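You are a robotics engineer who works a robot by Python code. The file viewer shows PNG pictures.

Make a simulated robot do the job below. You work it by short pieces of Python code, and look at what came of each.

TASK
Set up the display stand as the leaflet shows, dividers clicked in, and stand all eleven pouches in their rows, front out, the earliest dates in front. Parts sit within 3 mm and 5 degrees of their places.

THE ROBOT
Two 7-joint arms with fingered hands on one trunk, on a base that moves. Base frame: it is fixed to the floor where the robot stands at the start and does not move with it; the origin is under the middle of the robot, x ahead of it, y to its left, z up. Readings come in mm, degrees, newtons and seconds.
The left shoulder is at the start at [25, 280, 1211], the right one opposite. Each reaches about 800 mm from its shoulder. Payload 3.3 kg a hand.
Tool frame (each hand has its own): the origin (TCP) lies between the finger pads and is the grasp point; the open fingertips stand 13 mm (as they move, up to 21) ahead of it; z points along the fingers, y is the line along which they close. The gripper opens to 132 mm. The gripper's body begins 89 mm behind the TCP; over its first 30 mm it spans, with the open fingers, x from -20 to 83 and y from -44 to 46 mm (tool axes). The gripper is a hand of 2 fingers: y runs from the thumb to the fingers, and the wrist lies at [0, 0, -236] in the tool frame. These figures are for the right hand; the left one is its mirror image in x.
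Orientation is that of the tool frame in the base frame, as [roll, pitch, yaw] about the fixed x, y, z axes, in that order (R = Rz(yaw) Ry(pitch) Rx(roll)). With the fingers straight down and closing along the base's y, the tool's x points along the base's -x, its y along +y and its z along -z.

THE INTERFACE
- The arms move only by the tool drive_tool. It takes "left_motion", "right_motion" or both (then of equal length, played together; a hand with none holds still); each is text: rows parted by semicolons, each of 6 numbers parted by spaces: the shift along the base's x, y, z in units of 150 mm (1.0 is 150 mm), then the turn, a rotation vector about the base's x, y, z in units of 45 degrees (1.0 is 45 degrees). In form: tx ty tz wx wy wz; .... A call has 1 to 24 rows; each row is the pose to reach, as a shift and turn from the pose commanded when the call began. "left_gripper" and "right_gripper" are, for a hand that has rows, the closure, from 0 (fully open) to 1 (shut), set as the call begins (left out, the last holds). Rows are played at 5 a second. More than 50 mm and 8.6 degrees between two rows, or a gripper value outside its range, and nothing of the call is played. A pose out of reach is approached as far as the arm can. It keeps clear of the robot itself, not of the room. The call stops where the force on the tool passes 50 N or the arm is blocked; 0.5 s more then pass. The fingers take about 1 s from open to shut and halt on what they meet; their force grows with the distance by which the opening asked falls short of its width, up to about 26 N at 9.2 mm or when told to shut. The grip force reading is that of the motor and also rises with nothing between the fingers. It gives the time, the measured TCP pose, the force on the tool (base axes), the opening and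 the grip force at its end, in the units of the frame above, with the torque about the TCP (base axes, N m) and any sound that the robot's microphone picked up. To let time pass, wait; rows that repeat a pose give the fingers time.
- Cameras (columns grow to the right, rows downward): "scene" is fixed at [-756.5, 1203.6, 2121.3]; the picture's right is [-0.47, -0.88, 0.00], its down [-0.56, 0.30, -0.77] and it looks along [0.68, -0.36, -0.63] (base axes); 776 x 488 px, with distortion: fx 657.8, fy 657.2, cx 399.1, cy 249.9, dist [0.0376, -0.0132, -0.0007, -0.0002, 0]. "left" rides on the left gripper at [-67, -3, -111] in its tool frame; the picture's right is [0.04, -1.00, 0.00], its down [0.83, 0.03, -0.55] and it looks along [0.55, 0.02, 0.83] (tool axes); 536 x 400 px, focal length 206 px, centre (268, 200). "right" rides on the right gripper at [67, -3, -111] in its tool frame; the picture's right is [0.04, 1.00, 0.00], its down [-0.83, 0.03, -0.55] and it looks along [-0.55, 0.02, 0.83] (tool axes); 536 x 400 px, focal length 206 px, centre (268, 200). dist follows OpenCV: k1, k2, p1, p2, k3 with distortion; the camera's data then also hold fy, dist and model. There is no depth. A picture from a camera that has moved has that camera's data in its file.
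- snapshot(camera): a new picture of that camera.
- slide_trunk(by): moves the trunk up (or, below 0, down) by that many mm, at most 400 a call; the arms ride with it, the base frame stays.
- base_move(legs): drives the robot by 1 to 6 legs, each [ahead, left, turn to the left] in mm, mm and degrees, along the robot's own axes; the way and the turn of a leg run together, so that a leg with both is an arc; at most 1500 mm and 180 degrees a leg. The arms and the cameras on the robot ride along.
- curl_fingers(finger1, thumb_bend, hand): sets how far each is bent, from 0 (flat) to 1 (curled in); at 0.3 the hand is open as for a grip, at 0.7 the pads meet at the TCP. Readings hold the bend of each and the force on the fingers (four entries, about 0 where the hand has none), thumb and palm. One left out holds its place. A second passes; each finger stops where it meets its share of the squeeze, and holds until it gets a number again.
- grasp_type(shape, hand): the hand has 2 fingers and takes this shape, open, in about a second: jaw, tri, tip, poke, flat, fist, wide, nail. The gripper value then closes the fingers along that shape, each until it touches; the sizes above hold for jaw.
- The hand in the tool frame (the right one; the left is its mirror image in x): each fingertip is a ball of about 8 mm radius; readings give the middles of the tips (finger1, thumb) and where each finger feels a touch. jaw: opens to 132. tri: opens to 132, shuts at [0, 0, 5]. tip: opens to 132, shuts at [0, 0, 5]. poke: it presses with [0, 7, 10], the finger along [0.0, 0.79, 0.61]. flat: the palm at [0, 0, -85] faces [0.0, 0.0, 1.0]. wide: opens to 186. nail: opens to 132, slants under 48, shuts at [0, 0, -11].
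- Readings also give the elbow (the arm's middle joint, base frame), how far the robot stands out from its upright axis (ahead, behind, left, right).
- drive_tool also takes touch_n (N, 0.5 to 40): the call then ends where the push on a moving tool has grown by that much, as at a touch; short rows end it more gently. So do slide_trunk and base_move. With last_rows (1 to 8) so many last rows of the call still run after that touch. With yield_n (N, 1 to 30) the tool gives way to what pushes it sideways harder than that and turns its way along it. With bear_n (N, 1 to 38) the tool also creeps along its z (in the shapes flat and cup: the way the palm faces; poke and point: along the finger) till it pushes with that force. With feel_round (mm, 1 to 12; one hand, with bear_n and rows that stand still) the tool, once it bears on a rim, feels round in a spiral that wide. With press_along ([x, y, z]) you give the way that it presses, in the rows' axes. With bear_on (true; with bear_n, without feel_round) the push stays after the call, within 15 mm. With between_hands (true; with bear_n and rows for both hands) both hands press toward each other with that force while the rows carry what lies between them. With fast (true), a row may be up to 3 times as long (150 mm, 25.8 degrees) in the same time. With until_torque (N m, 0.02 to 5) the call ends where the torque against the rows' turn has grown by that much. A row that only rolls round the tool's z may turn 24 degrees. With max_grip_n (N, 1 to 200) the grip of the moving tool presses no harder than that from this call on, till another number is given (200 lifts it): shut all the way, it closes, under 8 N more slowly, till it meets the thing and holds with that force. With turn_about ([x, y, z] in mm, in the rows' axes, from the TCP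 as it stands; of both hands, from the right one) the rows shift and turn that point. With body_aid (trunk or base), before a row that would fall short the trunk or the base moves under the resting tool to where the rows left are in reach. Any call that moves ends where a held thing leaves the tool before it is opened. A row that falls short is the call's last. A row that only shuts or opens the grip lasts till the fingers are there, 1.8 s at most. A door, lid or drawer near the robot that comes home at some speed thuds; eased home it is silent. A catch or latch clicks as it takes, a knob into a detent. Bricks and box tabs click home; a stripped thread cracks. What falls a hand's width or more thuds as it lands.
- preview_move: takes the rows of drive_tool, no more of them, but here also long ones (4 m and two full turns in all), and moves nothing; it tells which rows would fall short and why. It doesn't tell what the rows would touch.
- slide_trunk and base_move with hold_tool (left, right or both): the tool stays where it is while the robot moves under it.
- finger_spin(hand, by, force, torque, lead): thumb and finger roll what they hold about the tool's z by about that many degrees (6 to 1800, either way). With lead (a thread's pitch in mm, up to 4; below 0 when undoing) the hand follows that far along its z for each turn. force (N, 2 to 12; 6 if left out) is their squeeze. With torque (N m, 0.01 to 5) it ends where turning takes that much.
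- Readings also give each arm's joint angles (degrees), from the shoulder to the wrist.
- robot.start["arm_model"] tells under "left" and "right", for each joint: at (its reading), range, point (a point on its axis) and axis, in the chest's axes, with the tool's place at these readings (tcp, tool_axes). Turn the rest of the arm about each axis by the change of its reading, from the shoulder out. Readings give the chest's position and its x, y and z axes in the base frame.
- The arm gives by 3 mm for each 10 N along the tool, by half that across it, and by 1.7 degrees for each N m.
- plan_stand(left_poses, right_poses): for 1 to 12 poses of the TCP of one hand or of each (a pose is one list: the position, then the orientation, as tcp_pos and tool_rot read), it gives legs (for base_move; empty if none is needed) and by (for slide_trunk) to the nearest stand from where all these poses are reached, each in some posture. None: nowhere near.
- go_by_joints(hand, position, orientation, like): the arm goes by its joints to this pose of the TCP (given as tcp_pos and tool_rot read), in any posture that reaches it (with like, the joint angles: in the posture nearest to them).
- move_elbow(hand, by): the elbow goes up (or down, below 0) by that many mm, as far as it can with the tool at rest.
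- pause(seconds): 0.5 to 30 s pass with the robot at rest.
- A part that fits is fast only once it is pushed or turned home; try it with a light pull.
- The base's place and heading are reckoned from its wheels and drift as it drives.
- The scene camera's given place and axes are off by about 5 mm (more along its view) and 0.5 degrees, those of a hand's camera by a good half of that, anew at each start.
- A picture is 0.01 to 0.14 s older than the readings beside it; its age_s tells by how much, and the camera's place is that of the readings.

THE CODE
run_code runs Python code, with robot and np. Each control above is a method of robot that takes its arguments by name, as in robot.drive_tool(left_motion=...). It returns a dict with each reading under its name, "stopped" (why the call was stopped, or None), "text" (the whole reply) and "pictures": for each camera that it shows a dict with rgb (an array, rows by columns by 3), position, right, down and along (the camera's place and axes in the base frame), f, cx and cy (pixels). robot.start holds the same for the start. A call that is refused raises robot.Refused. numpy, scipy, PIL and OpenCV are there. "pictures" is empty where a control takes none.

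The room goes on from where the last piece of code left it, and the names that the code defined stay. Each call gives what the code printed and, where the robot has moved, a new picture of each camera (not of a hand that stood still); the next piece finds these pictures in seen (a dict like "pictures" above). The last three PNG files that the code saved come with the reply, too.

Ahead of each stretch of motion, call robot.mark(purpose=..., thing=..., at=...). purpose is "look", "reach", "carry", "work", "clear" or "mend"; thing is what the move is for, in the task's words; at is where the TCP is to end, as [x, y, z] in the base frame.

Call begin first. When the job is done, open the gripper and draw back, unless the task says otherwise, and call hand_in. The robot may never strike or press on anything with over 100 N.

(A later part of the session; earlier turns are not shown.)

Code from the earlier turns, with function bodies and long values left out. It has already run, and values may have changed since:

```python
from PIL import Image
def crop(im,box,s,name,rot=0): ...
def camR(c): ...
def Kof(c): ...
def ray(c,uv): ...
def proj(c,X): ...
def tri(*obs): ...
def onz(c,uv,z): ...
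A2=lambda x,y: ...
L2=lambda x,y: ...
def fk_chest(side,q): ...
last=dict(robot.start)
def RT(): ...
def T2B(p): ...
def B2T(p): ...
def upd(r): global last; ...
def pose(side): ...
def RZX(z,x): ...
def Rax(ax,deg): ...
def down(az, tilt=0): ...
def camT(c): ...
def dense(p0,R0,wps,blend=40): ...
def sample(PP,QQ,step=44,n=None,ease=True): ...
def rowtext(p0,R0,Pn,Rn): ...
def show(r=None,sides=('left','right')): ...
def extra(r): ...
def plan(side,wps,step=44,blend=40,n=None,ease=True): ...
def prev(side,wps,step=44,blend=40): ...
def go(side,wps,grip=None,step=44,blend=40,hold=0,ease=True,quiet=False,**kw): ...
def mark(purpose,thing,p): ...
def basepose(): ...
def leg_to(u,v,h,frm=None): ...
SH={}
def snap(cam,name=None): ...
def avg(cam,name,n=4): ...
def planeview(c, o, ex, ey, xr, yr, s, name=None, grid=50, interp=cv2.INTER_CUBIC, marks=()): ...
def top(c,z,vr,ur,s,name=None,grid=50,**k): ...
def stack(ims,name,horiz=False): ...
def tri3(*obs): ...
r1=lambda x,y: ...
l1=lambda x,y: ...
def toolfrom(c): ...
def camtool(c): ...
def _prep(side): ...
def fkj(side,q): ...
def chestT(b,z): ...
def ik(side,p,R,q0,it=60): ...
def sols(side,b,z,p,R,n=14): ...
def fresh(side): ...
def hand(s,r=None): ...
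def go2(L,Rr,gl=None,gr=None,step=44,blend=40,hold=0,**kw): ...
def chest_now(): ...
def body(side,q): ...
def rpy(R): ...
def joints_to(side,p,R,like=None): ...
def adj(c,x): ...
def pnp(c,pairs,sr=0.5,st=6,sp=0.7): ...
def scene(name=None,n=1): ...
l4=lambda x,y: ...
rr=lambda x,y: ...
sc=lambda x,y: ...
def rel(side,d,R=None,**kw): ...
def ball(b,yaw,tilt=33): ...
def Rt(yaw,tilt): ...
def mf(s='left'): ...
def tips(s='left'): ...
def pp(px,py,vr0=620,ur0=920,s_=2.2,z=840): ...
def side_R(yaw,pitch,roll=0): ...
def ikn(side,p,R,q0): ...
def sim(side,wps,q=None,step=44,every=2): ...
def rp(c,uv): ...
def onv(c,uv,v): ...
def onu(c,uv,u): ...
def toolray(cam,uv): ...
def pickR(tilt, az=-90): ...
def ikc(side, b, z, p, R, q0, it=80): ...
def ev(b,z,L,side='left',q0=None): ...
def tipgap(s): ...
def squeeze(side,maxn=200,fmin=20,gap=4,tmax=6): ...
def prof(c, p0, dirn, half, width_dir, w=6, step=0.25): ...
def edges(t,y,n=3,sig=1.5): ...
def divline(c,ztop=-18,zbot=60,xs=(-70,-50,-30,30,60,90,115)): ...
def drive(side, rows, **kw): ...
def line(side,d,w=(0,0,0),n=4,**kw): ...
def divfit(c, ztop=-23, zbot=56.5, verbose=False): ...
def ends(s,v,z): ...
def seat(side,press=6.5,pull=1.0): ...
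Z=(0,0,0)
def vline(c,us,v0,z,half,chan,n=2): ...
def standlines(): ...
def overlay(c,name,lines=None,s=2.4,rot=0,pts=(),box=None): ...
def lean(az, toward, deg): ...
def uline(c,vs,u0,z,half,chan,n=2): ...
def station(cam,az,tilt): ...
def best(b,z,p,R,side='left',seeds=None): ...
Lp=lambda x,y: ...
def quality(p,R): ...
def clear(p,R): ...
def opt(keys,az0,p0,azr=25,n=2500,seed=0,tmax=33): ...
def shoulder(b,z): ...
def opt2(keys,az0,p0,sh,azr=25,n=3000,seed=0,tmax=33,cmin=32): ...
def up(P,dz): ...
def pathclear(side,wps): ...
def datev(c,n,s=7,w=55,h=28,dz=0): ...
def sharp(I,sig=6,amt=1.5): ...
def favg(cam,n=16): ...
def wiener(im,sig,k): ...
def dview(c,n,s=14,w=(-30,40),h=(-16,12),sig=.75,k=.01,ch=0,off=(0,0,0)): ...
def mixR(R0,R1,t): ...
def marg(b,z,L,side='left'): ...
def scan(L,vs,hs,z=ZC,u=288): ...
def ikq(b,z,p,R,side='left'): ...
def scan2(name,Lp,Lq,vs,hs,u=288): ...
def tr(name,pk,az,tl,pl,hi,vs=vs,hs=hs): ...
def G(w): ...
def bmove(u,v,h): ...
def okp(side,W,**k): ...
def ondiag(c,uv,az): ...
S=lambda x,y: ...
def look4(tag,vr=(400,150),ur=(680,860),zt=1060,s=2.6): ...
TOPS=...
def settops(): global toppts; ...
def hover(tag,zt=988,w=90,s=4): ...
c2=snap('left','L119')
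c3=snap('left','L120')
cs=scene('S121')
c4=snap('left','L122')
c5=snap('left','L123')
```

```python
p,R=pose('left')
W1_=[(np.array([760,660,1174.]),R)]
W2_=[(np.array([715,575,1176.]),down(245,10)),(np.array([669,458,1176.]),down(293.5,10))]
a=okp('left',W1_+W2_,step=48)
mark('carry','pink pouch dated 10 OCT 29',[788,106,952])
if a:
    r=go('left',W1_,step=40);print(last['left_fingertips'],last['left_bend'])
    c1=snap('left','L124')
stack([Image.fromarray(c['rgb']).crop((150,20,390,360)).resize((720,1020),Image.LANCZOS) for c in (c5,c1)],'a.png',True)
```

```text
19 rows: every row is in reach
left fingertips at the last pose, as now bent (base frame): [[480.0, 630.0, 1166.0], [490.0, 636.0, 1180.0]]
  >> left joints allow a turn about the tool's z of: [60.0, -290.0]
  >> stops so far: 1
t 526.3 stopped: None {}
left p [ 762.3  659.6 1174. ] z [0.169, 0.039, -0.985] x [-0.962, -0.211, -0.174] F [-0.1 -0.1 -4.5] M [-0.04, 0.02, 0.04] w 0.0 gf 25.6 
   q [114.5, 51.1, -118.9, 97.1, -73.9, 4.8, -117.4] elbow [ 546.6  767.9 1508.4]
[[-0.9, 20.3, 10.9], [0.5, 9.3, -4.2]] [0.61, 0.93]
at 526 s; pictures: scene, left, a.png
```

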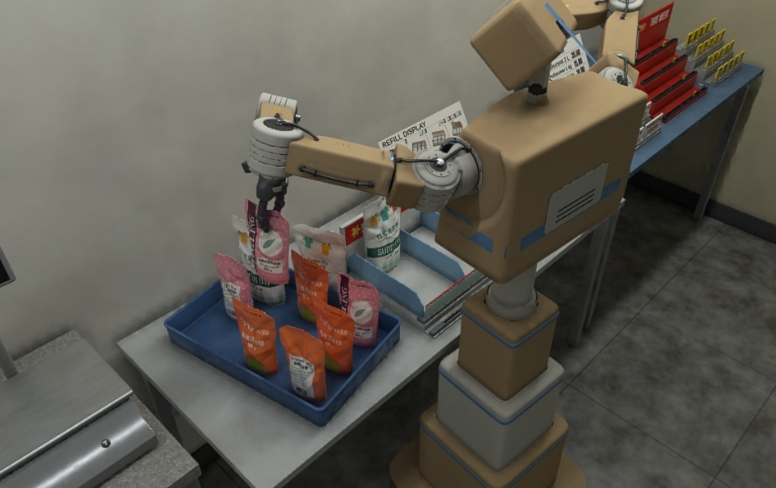

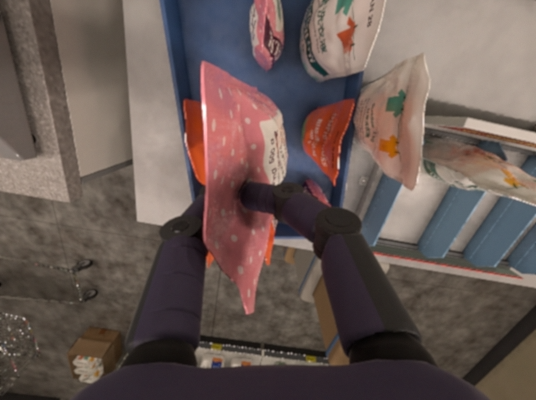

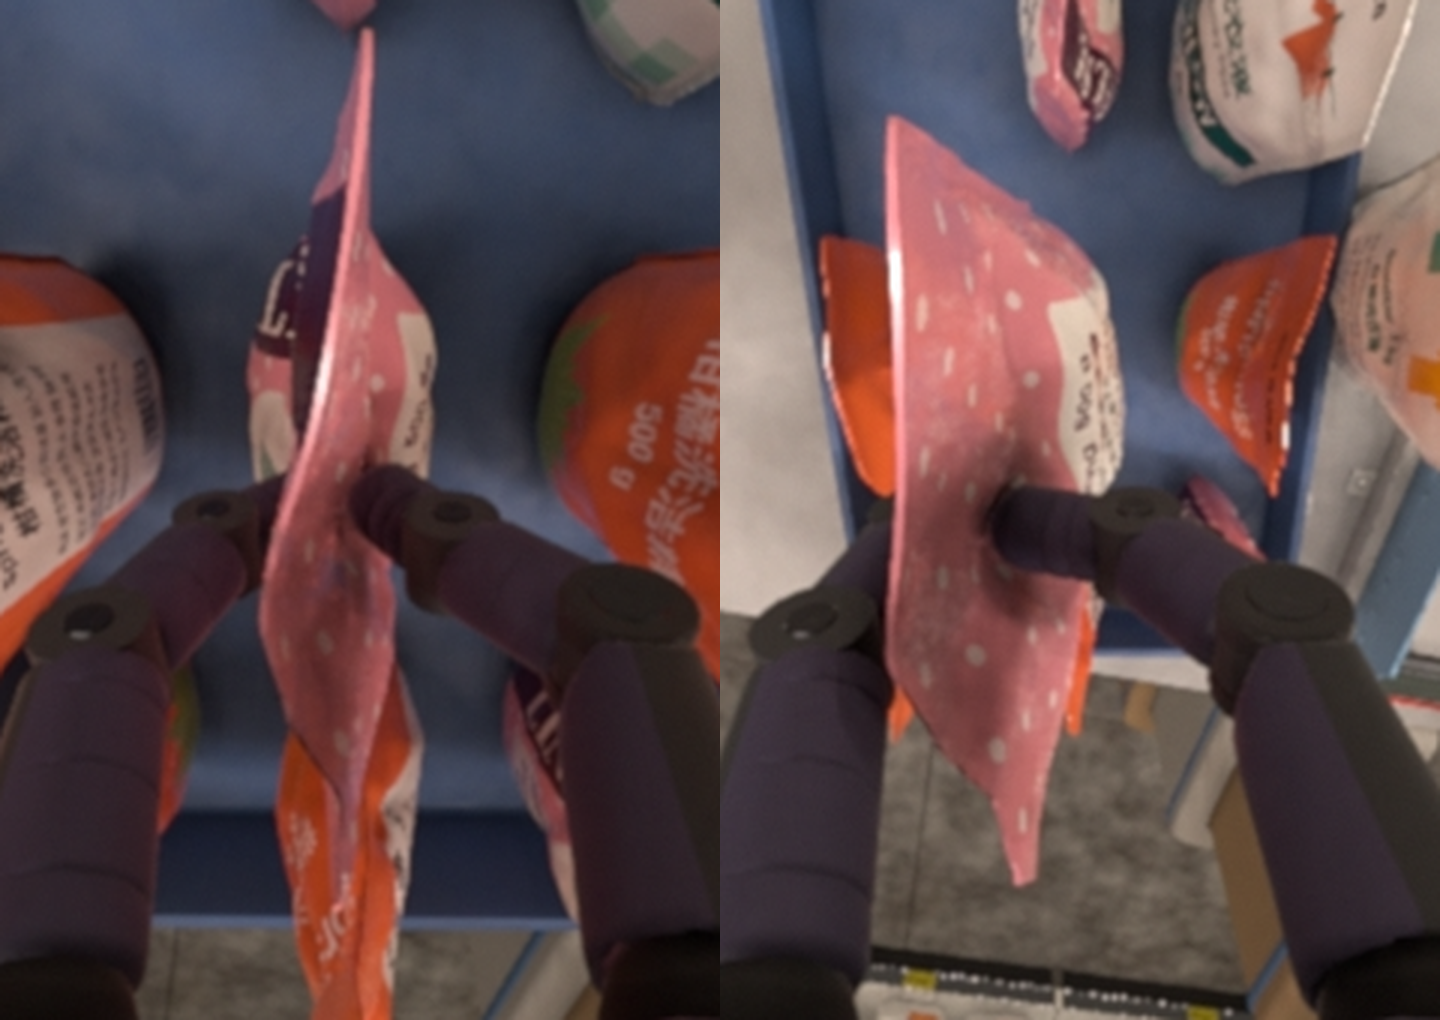

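```python
r=go('left',W2_,step=40,quiet=True);print(last['clock'],last['left_fingertips'],last['left_bend'],last['left_ft_force'])
if not r['stopped'] and last['left_ft_force'][2]<-3:
    bmove(288,120,-30);print(last['left_fingertips'],last['left_bend'])
    Rq=down(269,10)
    r=go('left',[(np.array([760,106,1130.]),Rq),(np.array([790,106,1062.]),Rq)],step=32);print(last['left_fingertips'],last['left_bend'])
    cs=scene('S125');cl=snap('left','L125');cr=snap('right','R125')
    p=pose('left')[0];m=[(p[1],p[0])]
    A=stack([top(cs,897,(230,-20),(680,860),2.6,None,20,marks=m),top(cr,897,(230,-20),(680,860),2.6,None,20,marks=m)],'a.png')
    B=stack([top(cl,877,(230,-20),(680,860),2.6,None,20,marks=m),top(cl,1110,(230,-20),(680,860),2.6,None,20,marks=m)],'a.png')
    stack([A,B],'a.png',True);crop(cs['rgb'],(340,130,500,300),5,'b.png')
```

```text
>> left joints allow a turn about the tool's z of: [200.0, -150.0]
  >> stops so far: 1
533.3 [[-0.9, 20.3, 10.9], [0.5, 9.3, -4.2]] [0.61, 0.93] [0.6, -0.5, -5.0]
base None [284.9 120.3 -30. ] chest z 1434.7
[[-0.2, 19.1, 11.7], [-0.1, 8.4, -3.5]] [0.61, 0.92]
  >> left joints allow a turn about the tool's z of: [180.0, -180.0]
  >> stops so far: 1
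t 537.6 stopped: None {}
left p [ 789.8  105.5 1060.8] z [0.004, 0.175, -0.985] x [-0.021, -0.984, -0.175] F [ 0.7  0.8 -4.3] M [-0.03, -0.04, -0.04] w 0.0 gf 26.1 
   q [97.7, 8.2, -130.4, 68.8, -65.6, 20.5, -0.7] elbow [ 706.1  226.2 1457.5]
[[-0.2, 19.1, 11.7], [0.5, 8.7, -2.8]] [0.61, 0.92]
at 538 s; pictures: scene, right, left, a.png, b.png
```

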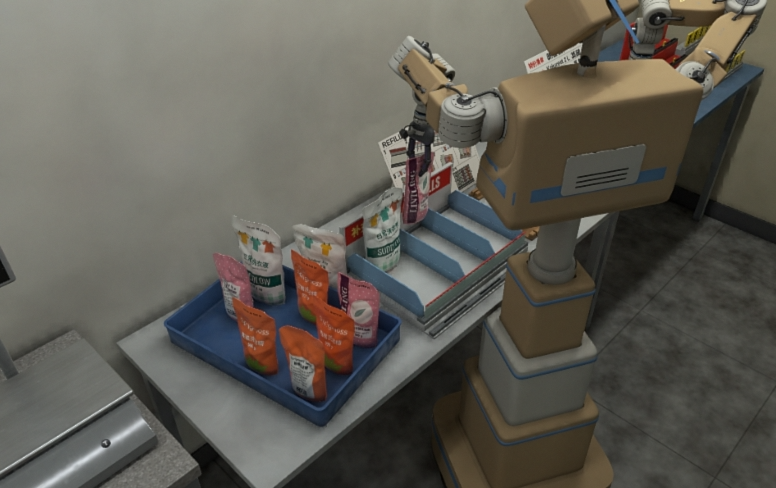

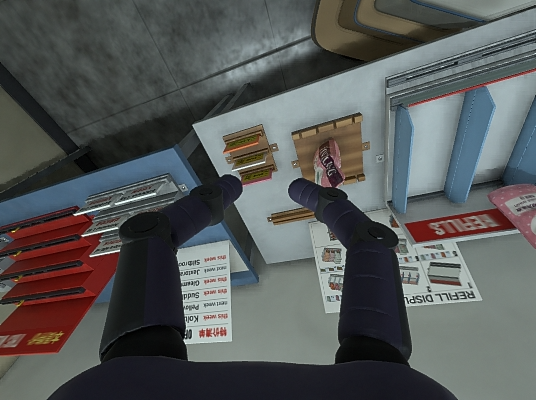

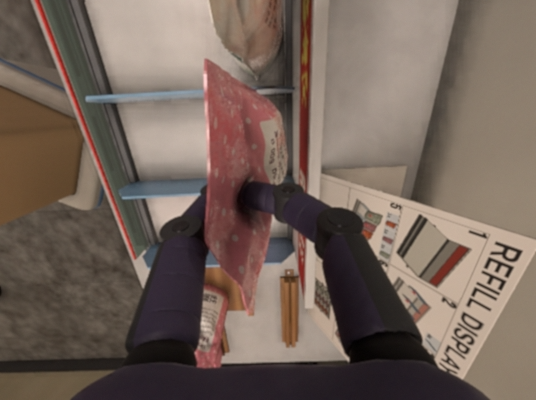

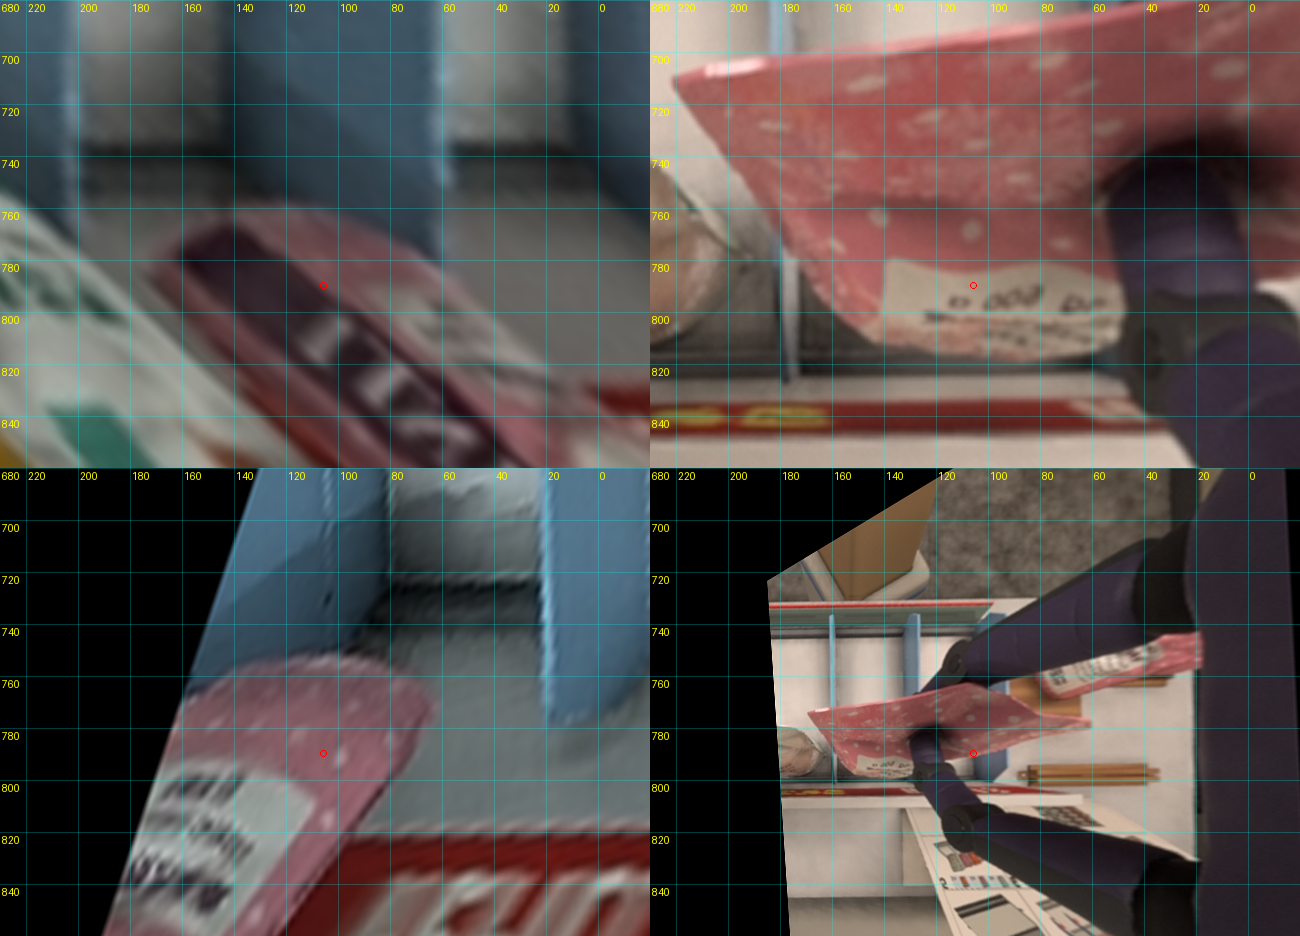

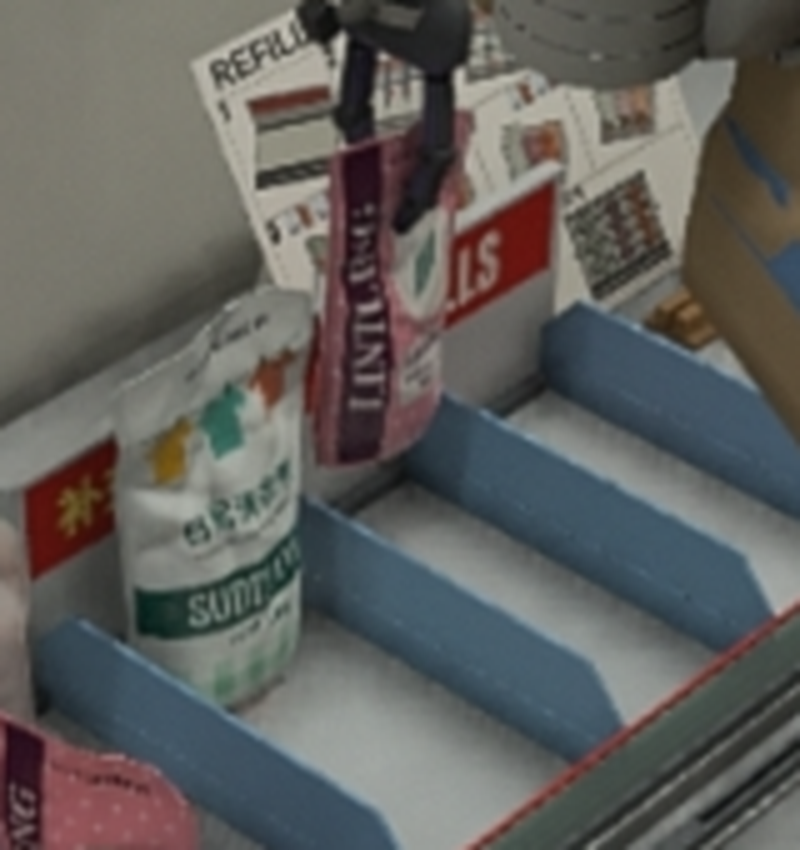

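```python
Rq=down(272,10)
r=go('left',[(np.array([795,100,1020.]),Rq),(np.array([796.5,99.5,975.]),Rq)],step=20,hold=1,quiet=True)
r=drive('left',[((0,0,-3*i),Z) for i in range(1,10)],touch_n=3)
print(last['left_fingertips'],last['left_bend'])
def look5(tag,vc,uc,zt,s=2.6,zb=850):
    cs=scene('S'+tag);cl=snap('left','L'+tag);cr=snap('right','R'+tag)
    vr=(vc+125,vc-125);ur=(uc-100,uc+80)
    m=[(t[1],t[0]) for t in tips()]
    A=stack([top(cl,zb,vr,ur,s,None,20,marks=m),top(cl,zt,vr,ur,s,None,20,marks=m)],'a.png')
    q=proj(cs,np.array([uc,vc,900.]))[0]
    B=Image.fromarray(cs['rgb']).crop((int(q[0])-45,int(q[1])-65,int(q[0])+45,int(q[1])+52)).resize((720,936),Image.LANCZOS)
    stack([A,B],'a.png',True)
look5('126',106,785,1008)
```

```text
>> left joints allow a turn about the tool's z of: [170.0, -220.0]
  >> stops so far: 1
  >> left joints allow a turn about the tool's z of: [170.0, -200.0]
  >> stops so far: 1
  >> stopped in row 7 (left hand): the force on the tool changed by as much as was asked; the commanded pose now lies on the row's line, as far along as the tool got
t 543.1 stopped: stopped in row 7 (left hand): the force on the tool changed by as much as was asked; the commanded pose now lies on the row's line, as far along as the tool got {}
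left p [798.5  99.6 961.3] z [-0.006, 0.175, -0.985] x [0.036, -0.984, -0.175] F [ 0.6  1.  -1.4] M [-0.02, -0.04, -0.02] w 0.0 gf 26.0 
   q [77.9, -1.0, -128.8, 36.0, -65.8, 19.4, -13.7] elbow [ 677.7  190.2 1356. ]
[[-0.2, 19.1, 11.7], [-0.1, 9.8, -4.7]] [0.61, 0.92]
at 544 s; pictures: scene, left, a.png
```

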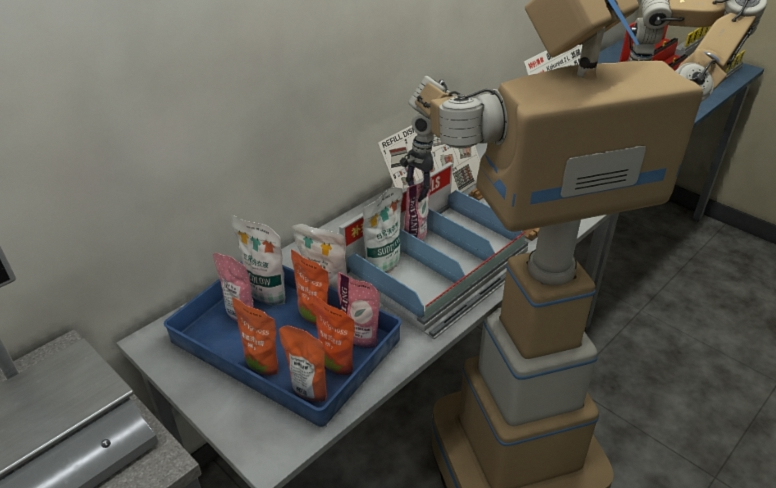

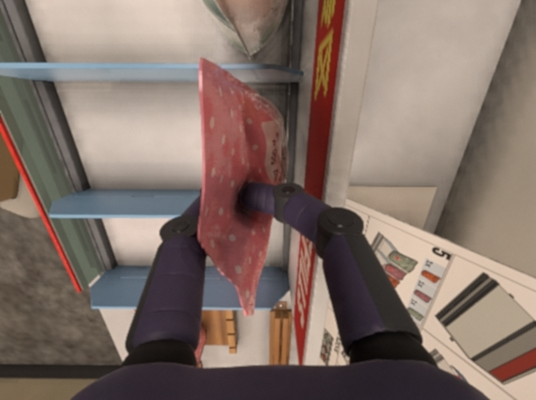

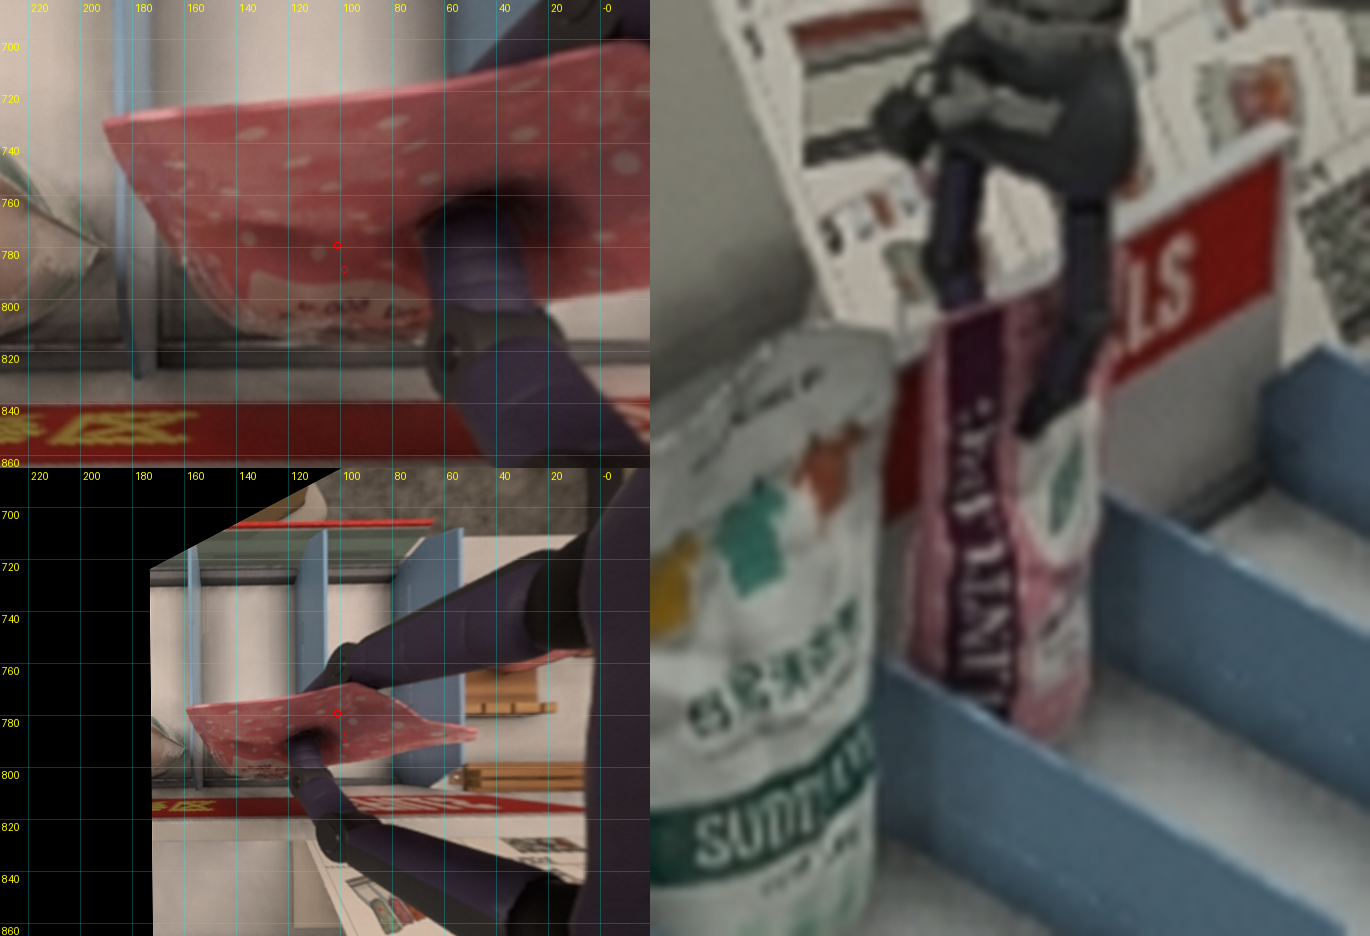

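```python
mark('clear','pink pouch dated 10 OCT 29',[786,100,1070])
r=drive('left',[((-2,0,1),Z),((-7,0,4),Z),((-11,0,7),Z),((-12,0,9),Z),((-12,0,9),Z),((-12,0,9),Z)],left_gripper=G(46))
print(mf('left'),last['left_fingertips'],last['left_bend'])
look5('127',106,785,1008)
```

```text
>> left joints allow a turn about the tool's z of: [180.0, -210.0]
  >> stops so far: 1
t 545.5 stopped: None {}
left p [784.3 100.3 970.4] z [-0.005, 0.175, -0.985] x [0.036, -0.984, -0.175] F [ 0.9 -0.9  0.2] M [0.01, -0.03, 0.04] w 36.2 gf 0.0 
   q [80.2, 3.1, -123.4, 46.7, -67.6, 12.9, -9.7] elbow [ 685.3  204.4 1366.1]
[-2.2 -0.1  0.2] [[-0.3, 21.0, 5.8], [0.4, -32.8, 4.9]] [0.62, 0.56]
at 546 s; pictures: scene, left, a.png
```

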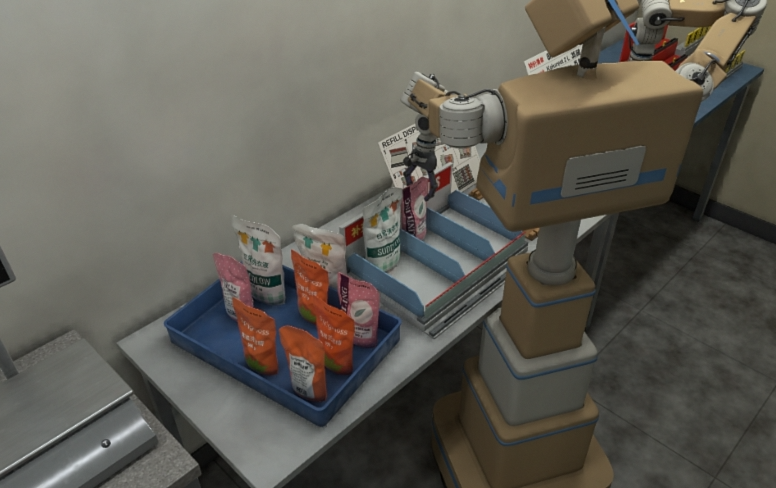

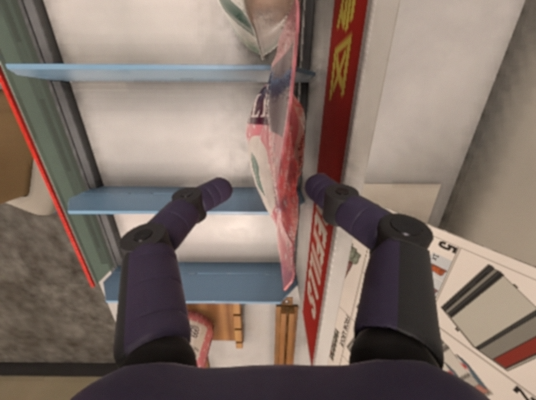

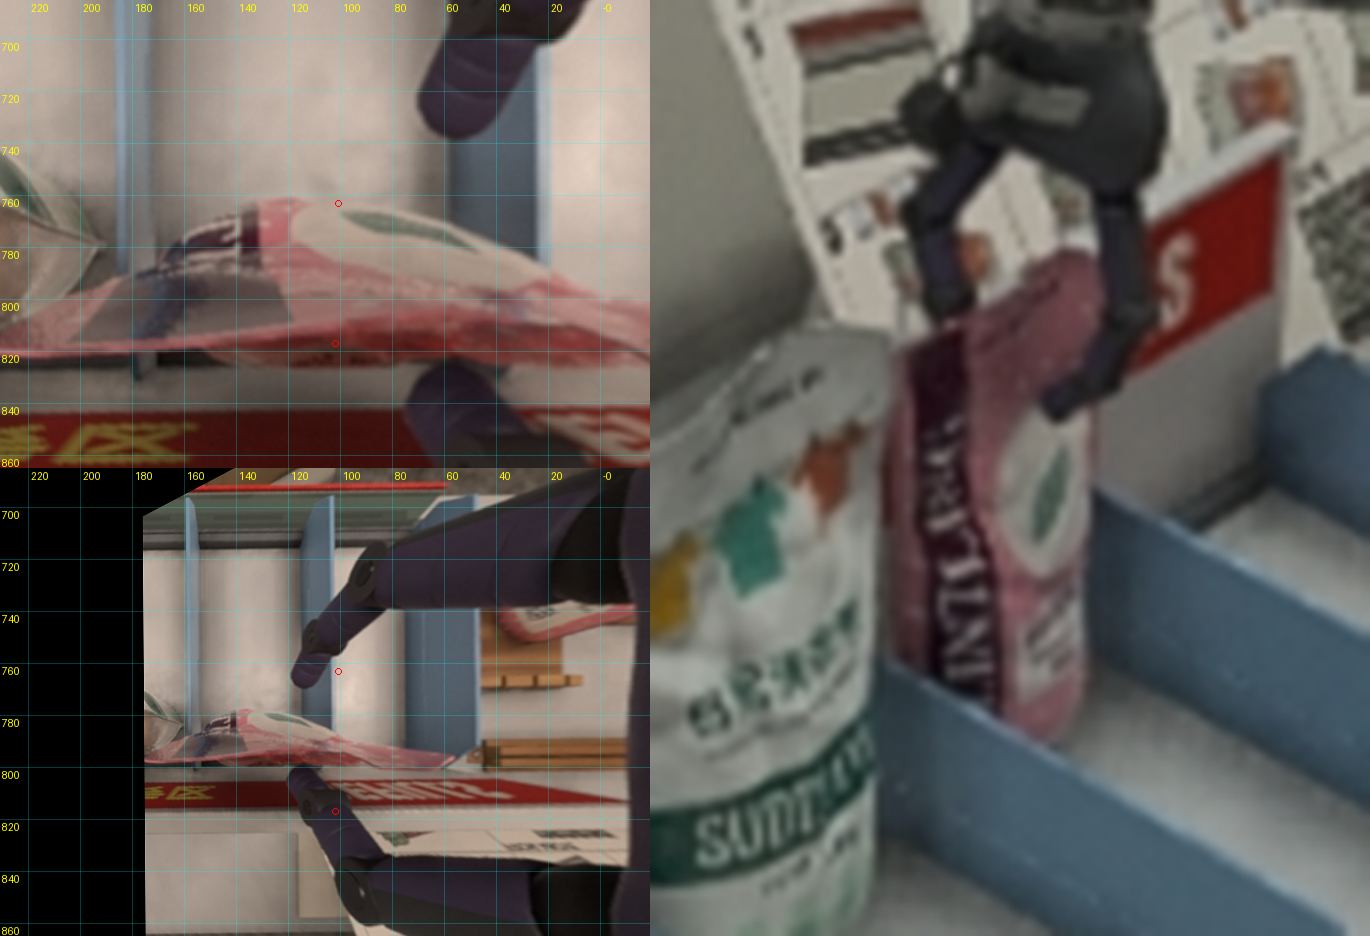

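```python
vs=np.arange(-70,500,40);hs=[0,-6,-12,-24,-30,-36,-42]
R=down(191,6);R2=down(-91,6)
scan2('O1 t6',[((737,770,928),R),((730,770,1174),R)],[((796,-42,958),R2),((790,-42,1062),R2),((700,-42,1174),R2)],vs,hs)
cl=SH['L116'];top(cl,988,(860,700),(640,860),4,'a.png',10)
```

```text
O1 t6  v: -70 -30  10  50  90 130 170 210 250 290 330 370 410 450 490  |  -70 -30  10  50  90 130 170 210 250 290 330 370 410 450 490
   h    0   .   .   .   .   .   .   .   .   .  13  13  14  16  17  19  |    .   .   .   .   .   .   .   .   .   .   .   .   .   .   .
   h   -6   .   .   .   .   .   .   .   .   7   7   8  10  12  14  16  |    .   .   .   .   .   .   .   .   .   .   .   .   .   .   .
   h  -12   .   .   .   .   .   .   .   .   .   .   1   4   7  10  13  |    .   .   .   .   .   .   .   .   .   .   .   .   .   .   .
   h  -24   .   .   .   .   .   .  22  22  24  27  22   6   .   .   0  |   18  16   .   .   .   .   .   .   .   .   .   .   .   .   .
   h  -30   .   .   .   .   .   .  22  21  21  21  23  20  15   3   .  |   18  18  18   .   .   .   .   .   .   .   .   .   .   .   .
   h  -36   .   .   .   .   .   .   5  16  14  14  15  17  12   7   3  |   18  18  18  18   .   .   .   .   .   .   .   .   .   .   .
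   h  -42   .   .   .   .   .   .   .   .   .   6   7   8  10   4   0  |   12  18  18  18  18   .   .   .   .   .   .   .   .   .   .
at 546 s; pictures: a.png
```

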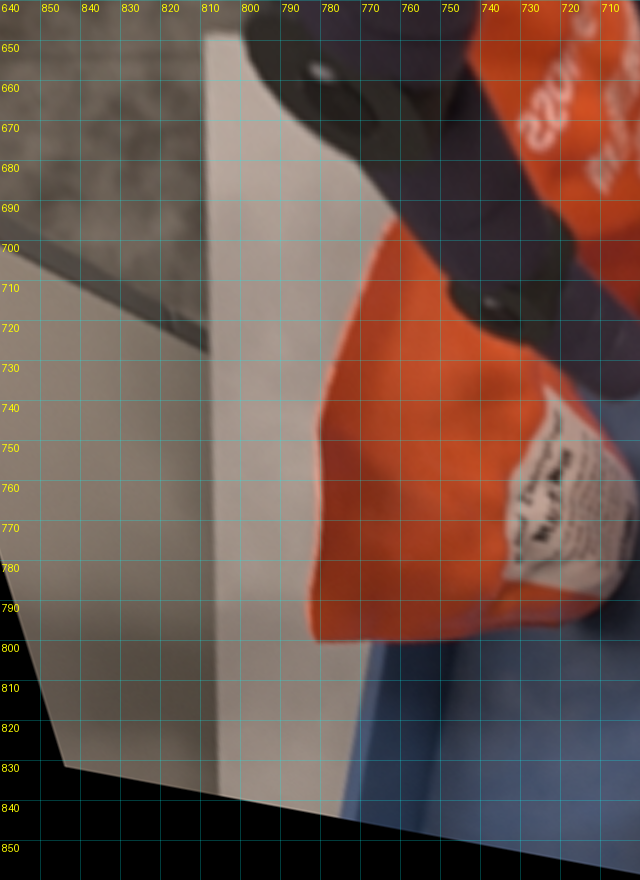

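```python
TOPS['P2']=((797,178),(797,52),1014);settops()
p,R=pose('left')
r=go('left',[(np.array([785,100,1040.]),R),(np.array([770,104,1105.]),down(262,8))],step=32,blend=20,quiet=True)
mark('reach','orange pouch dated 26 NOV 29',[738,771,929])
bmove(288,340,0)
Rk=down(191,6);p,R=pose('left');print(p)
W=[(np.array([732,700,1080.]),mixR(R,Rk,.65)),(np.array([738,771,1035.]),Rk)];pc=pathclear('left',W);print(pc)
if pc.min()>20 and okp('left',W):
    r=go('left',W,grip=G(62));cl=hover('128')
```

```text
>> left joints allow a turn about the tool's z of: [180.0, -180.0]
  >> stops so far: 1
base None [289.5 337.8   0. ] chest z 1435.3
[ 717.2  561.9 1104.3]
[102. 102. 103. 105. 107. 108. 104. 102. 100.  99.  98.  99. 100. 102. 104. 108. 105.  99.  93.  87.  80.  74.  67.  61.  55.  50.  46.  43.  42.  42.  40.]
15 rows: every row is in reach
left fingertips at the last pose, as now bent (base frame): [[449.0, 988.0, 1030.0], [479.0, 934.0, 1031.0]]
  >> left joints allow a turn about the tool's z of: [40.0, -330.0]
  >> stops so far: 1
t 555.6 stopped: None {}
left p [ 736.   770.8 1034.2] z [0.098, 0.017, -0.995] x [-0.977, -0.19, -0.099] F [0.3 1.  0.3] M [0.01, -0.0, 0.02] w 61.1 gf 0.0 
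   q [94.7, 46.6, -125.1, 76.6, -55.3, 6.2, -136.4] elbow [ 527.   811.9 1435.6]
cam [ 792.3  779.8 1151.4]
at 556 s; pictures: scene, right, left, a.png
```

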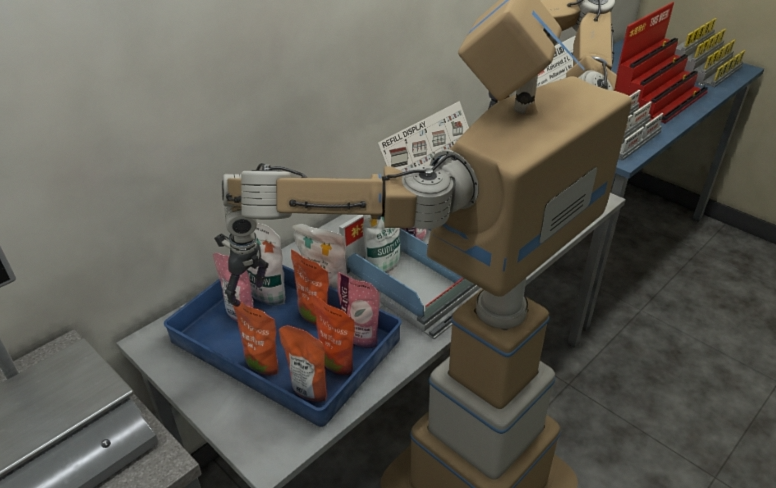

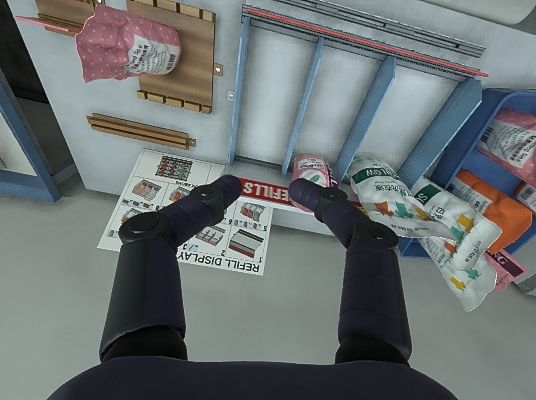

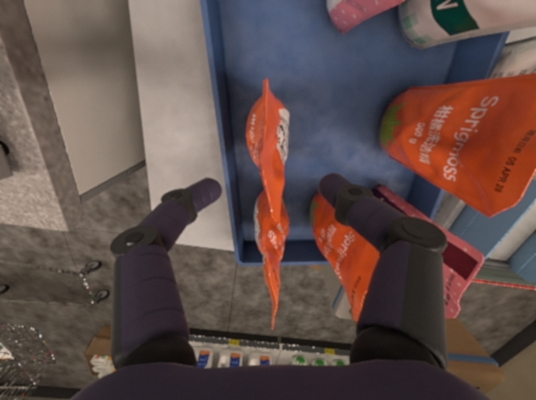

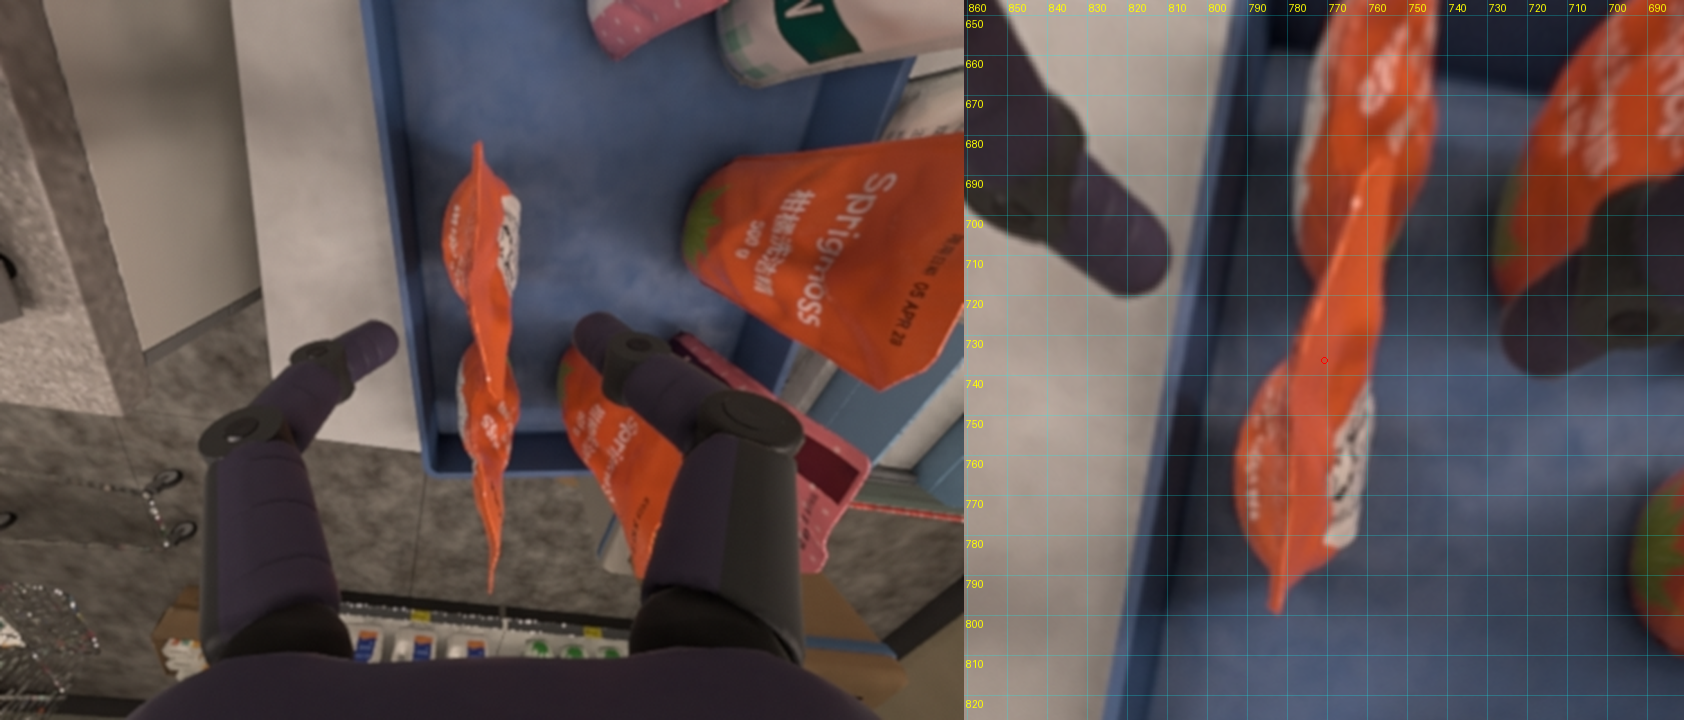

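```python
def pick(pt,Rk,hi,W2,thing,dest,tag,lift_xy=None,step=40):
    pt=np.array(pt,float)
    r=go('left',[(pt,Rk)],step=32,quiet=True)
    print('at',pose('left')[0],mf('left') if 'left_mean force' in last else last['left_ft_force'])
    W1=[(np.r_[pt[:2] if lift_xy is None else lift_xy,hi],Rk)]
    if not okp('left',W1+W2,step=48): return False
    r=squeeze('left',gap=8)
    c0=snap('left','L'+tag+'a')
    if last['left_finger_force']<20: return False
    mark('carry',thing,dest)
    r=go('left',W1,step=step,quiet=True);print(last['clock'],last['left_fingertips'],last['left_bend'],last['left_ft_force'])
    c1=snap('left','L'+tag+'b')
    stack([Image.fromarray(c['rgb']).crop((150,0,390,360)).resize((600,900),Image.LANCZOS) for c in (c0,c1)],'a.png',True)
    return True
W2_=[(np.array([700,660,1176.]),down(245,6)),(np.array([661,510,1176.]),down(305,6))]
pick((737,770.5,929),down(192,6),1174,W2_,'orange pouch dated 26 NOV 29',[790,-38,958],'129')
```

```text
>> left joints allow a turn about the tool's z of: [40.0, -360.0]
  >> stops so far: 1
at [738.1 768.5 929.7] [0.0, -0.5, 0.2]
20 rows: every row is in reach
left fingertips at the last pose, as now bent (base frame): [[447.0, 661.0, 1171.0], [494.0, 723.0, 1172.0]]
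  559.3 gap 5.5 gf 0.0 [0.68, 0.7] [-0. -0. -0.]
  559.8 gap 1.1 gf 25.5 [0.68, 0.7] [ 0.2 -0.   1.1]
[[-0.1, 9.5, 7.8], [-0.5, -7.5, 6.2]] [array([737.1, 778.6, 923.3]), array([740.9, 762. , 924.9])]
  >> left joints allow a turn about the tool's z of: [40.0, -310.0]
  >> stops so far: 1
562.1 [[0.3, 4.0, 4.9], [-0.4, -9.7, 6.4]] [0.72, 0.7] [0.5, 0.1, -4.9]
at 562 s; pictures: scene, left, a.png
```

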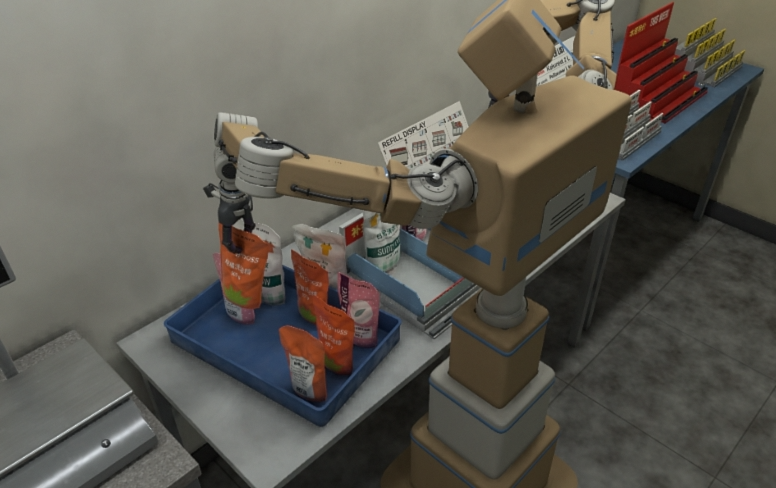

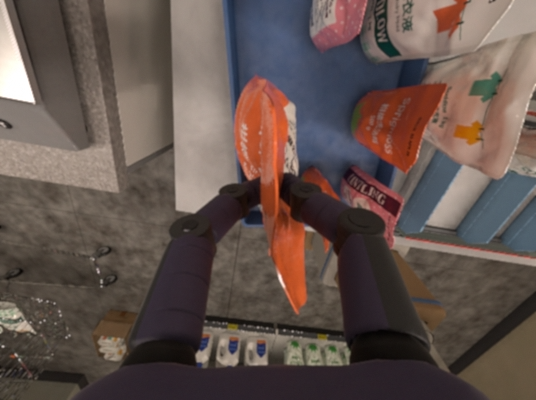

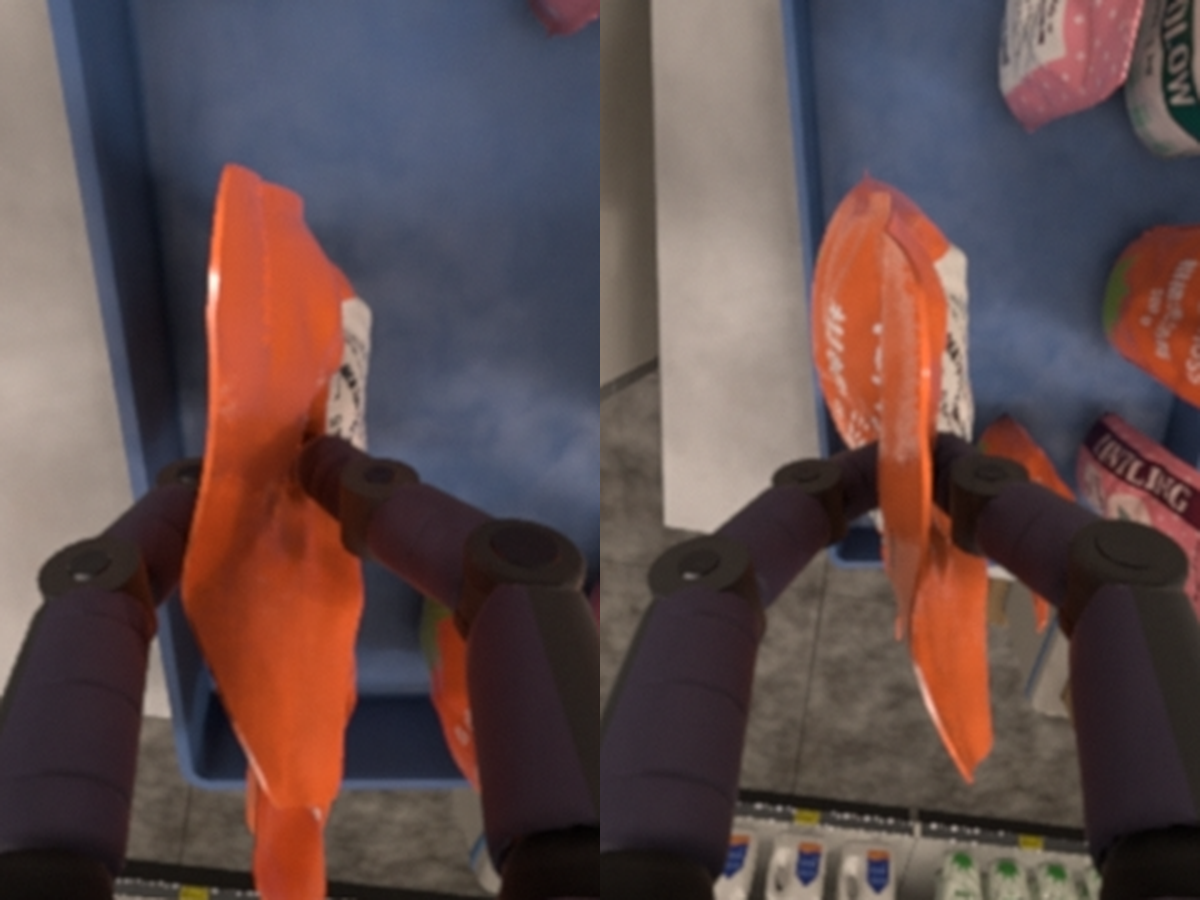

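```python
def lookfoot(tag,vc,uc,zb,zt,s=2.6):
    cs=scene('S'+tag);cl=snap('left','L'+tag);cr=snap('right','R'+tag)
    vr=(vc+125,vc-125);ur=(uc-100,uc+80);p=pose('left')[0];m=[(t[1],t[0]) for t in tips()]
    A=stack([top(cs,zb,vr,ur,s,None,20,marks=m),top(cr,zb,vr,ur,s,None,20,marks=m)],'a.png')
    B=stack([top(cl,zb+40,vr,ur,s,None,20,marks=m),top(cl,877,vr,ur,s,None,20,marks=m)],'a.png')
    stack([A,B],'a.png',True)
    q=proj(cs,np.array([uc,vc,950.]))[0]
    crop(cs['rgb'],(int(q[0])-70,int(q[1])-65,int(q[0])+70,int(q[1])+65),6,'b.png');print('cam',cl['position'],cr['position'])
W2_=[(np.array([700,660,1186.]),down(245,6)),(np.array([661,510,1186.]),down(305,6))]
r=go('left',W2_,step=44,quiet=True);print(last['clock'],last['left_fingertips'],last['left_bend'],last['left_ft_force'])
if not r['stopped'] and last['left_ft_force'][2]<-3:
    bmove(288,40,-36);print(last['left_fingertips'],last['left_bend'])
    Rq=down(269,6)
    r=go('left',[(np.array([750,-38,1135.]),Rq),(np.array([778,-38,1066.]),Rq)],step=34);print(last['left_fingertips'],last['left_bend'])
    lookfoot('130',-38,785,897,1110)
```

```text
>> left joints allow a turn about the tool's z of: [210.0, -140.0]
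  >> stops so far: 1
568.5 [[0.4, 5.4, 6.7], [0.6, -6.1, 5.9]] [0.71, 0.7] [0.6, -0.9, -4.4]
base stopped in leg 1: the robot was blocked (no touch is felt but through what it carries); the commanded pose is now the measured one [309.9 209.  -15.2] chest z 1435.5
[[0.1, 3.5, 6.0], [0.1, -5.2, 5.1]] [0.72, 0.7]
  >> left hand out of reach, approached as far as the arm can: row 5 (row 5: the arm would meet the robot's body; short by 22.0 mm and 1.0 degrees)
  >> left joints allow a turn about the tool's z of: [20.0, -170.0]
  >> stops so far: 2
t 573.4 stopped: None {}
left p [ 729.6  158.6 1166.2] z [-0.017, 0.101, -0.995] x [0.2, -0.974, -0.103] F [-0.1 -0.9 -3.5] M [0.03, -0.02, 0.03] w 0.1 gf 25.7 
   q [110.7, -14.9, -123.5, 63.0, -69.9, 36.2, 13.1] elbow [ 631.1  315.6 1519.2]
[[0.0, 3.8, 6.1], [0.1, -5.2, 5.1]] [0.71, 0.7]
cam [ 722.2  211.7 1282.8] [ 454.5 -212.5 1330.1]
at 574 s; pictures: scene, right, left, a.png, b.png
```

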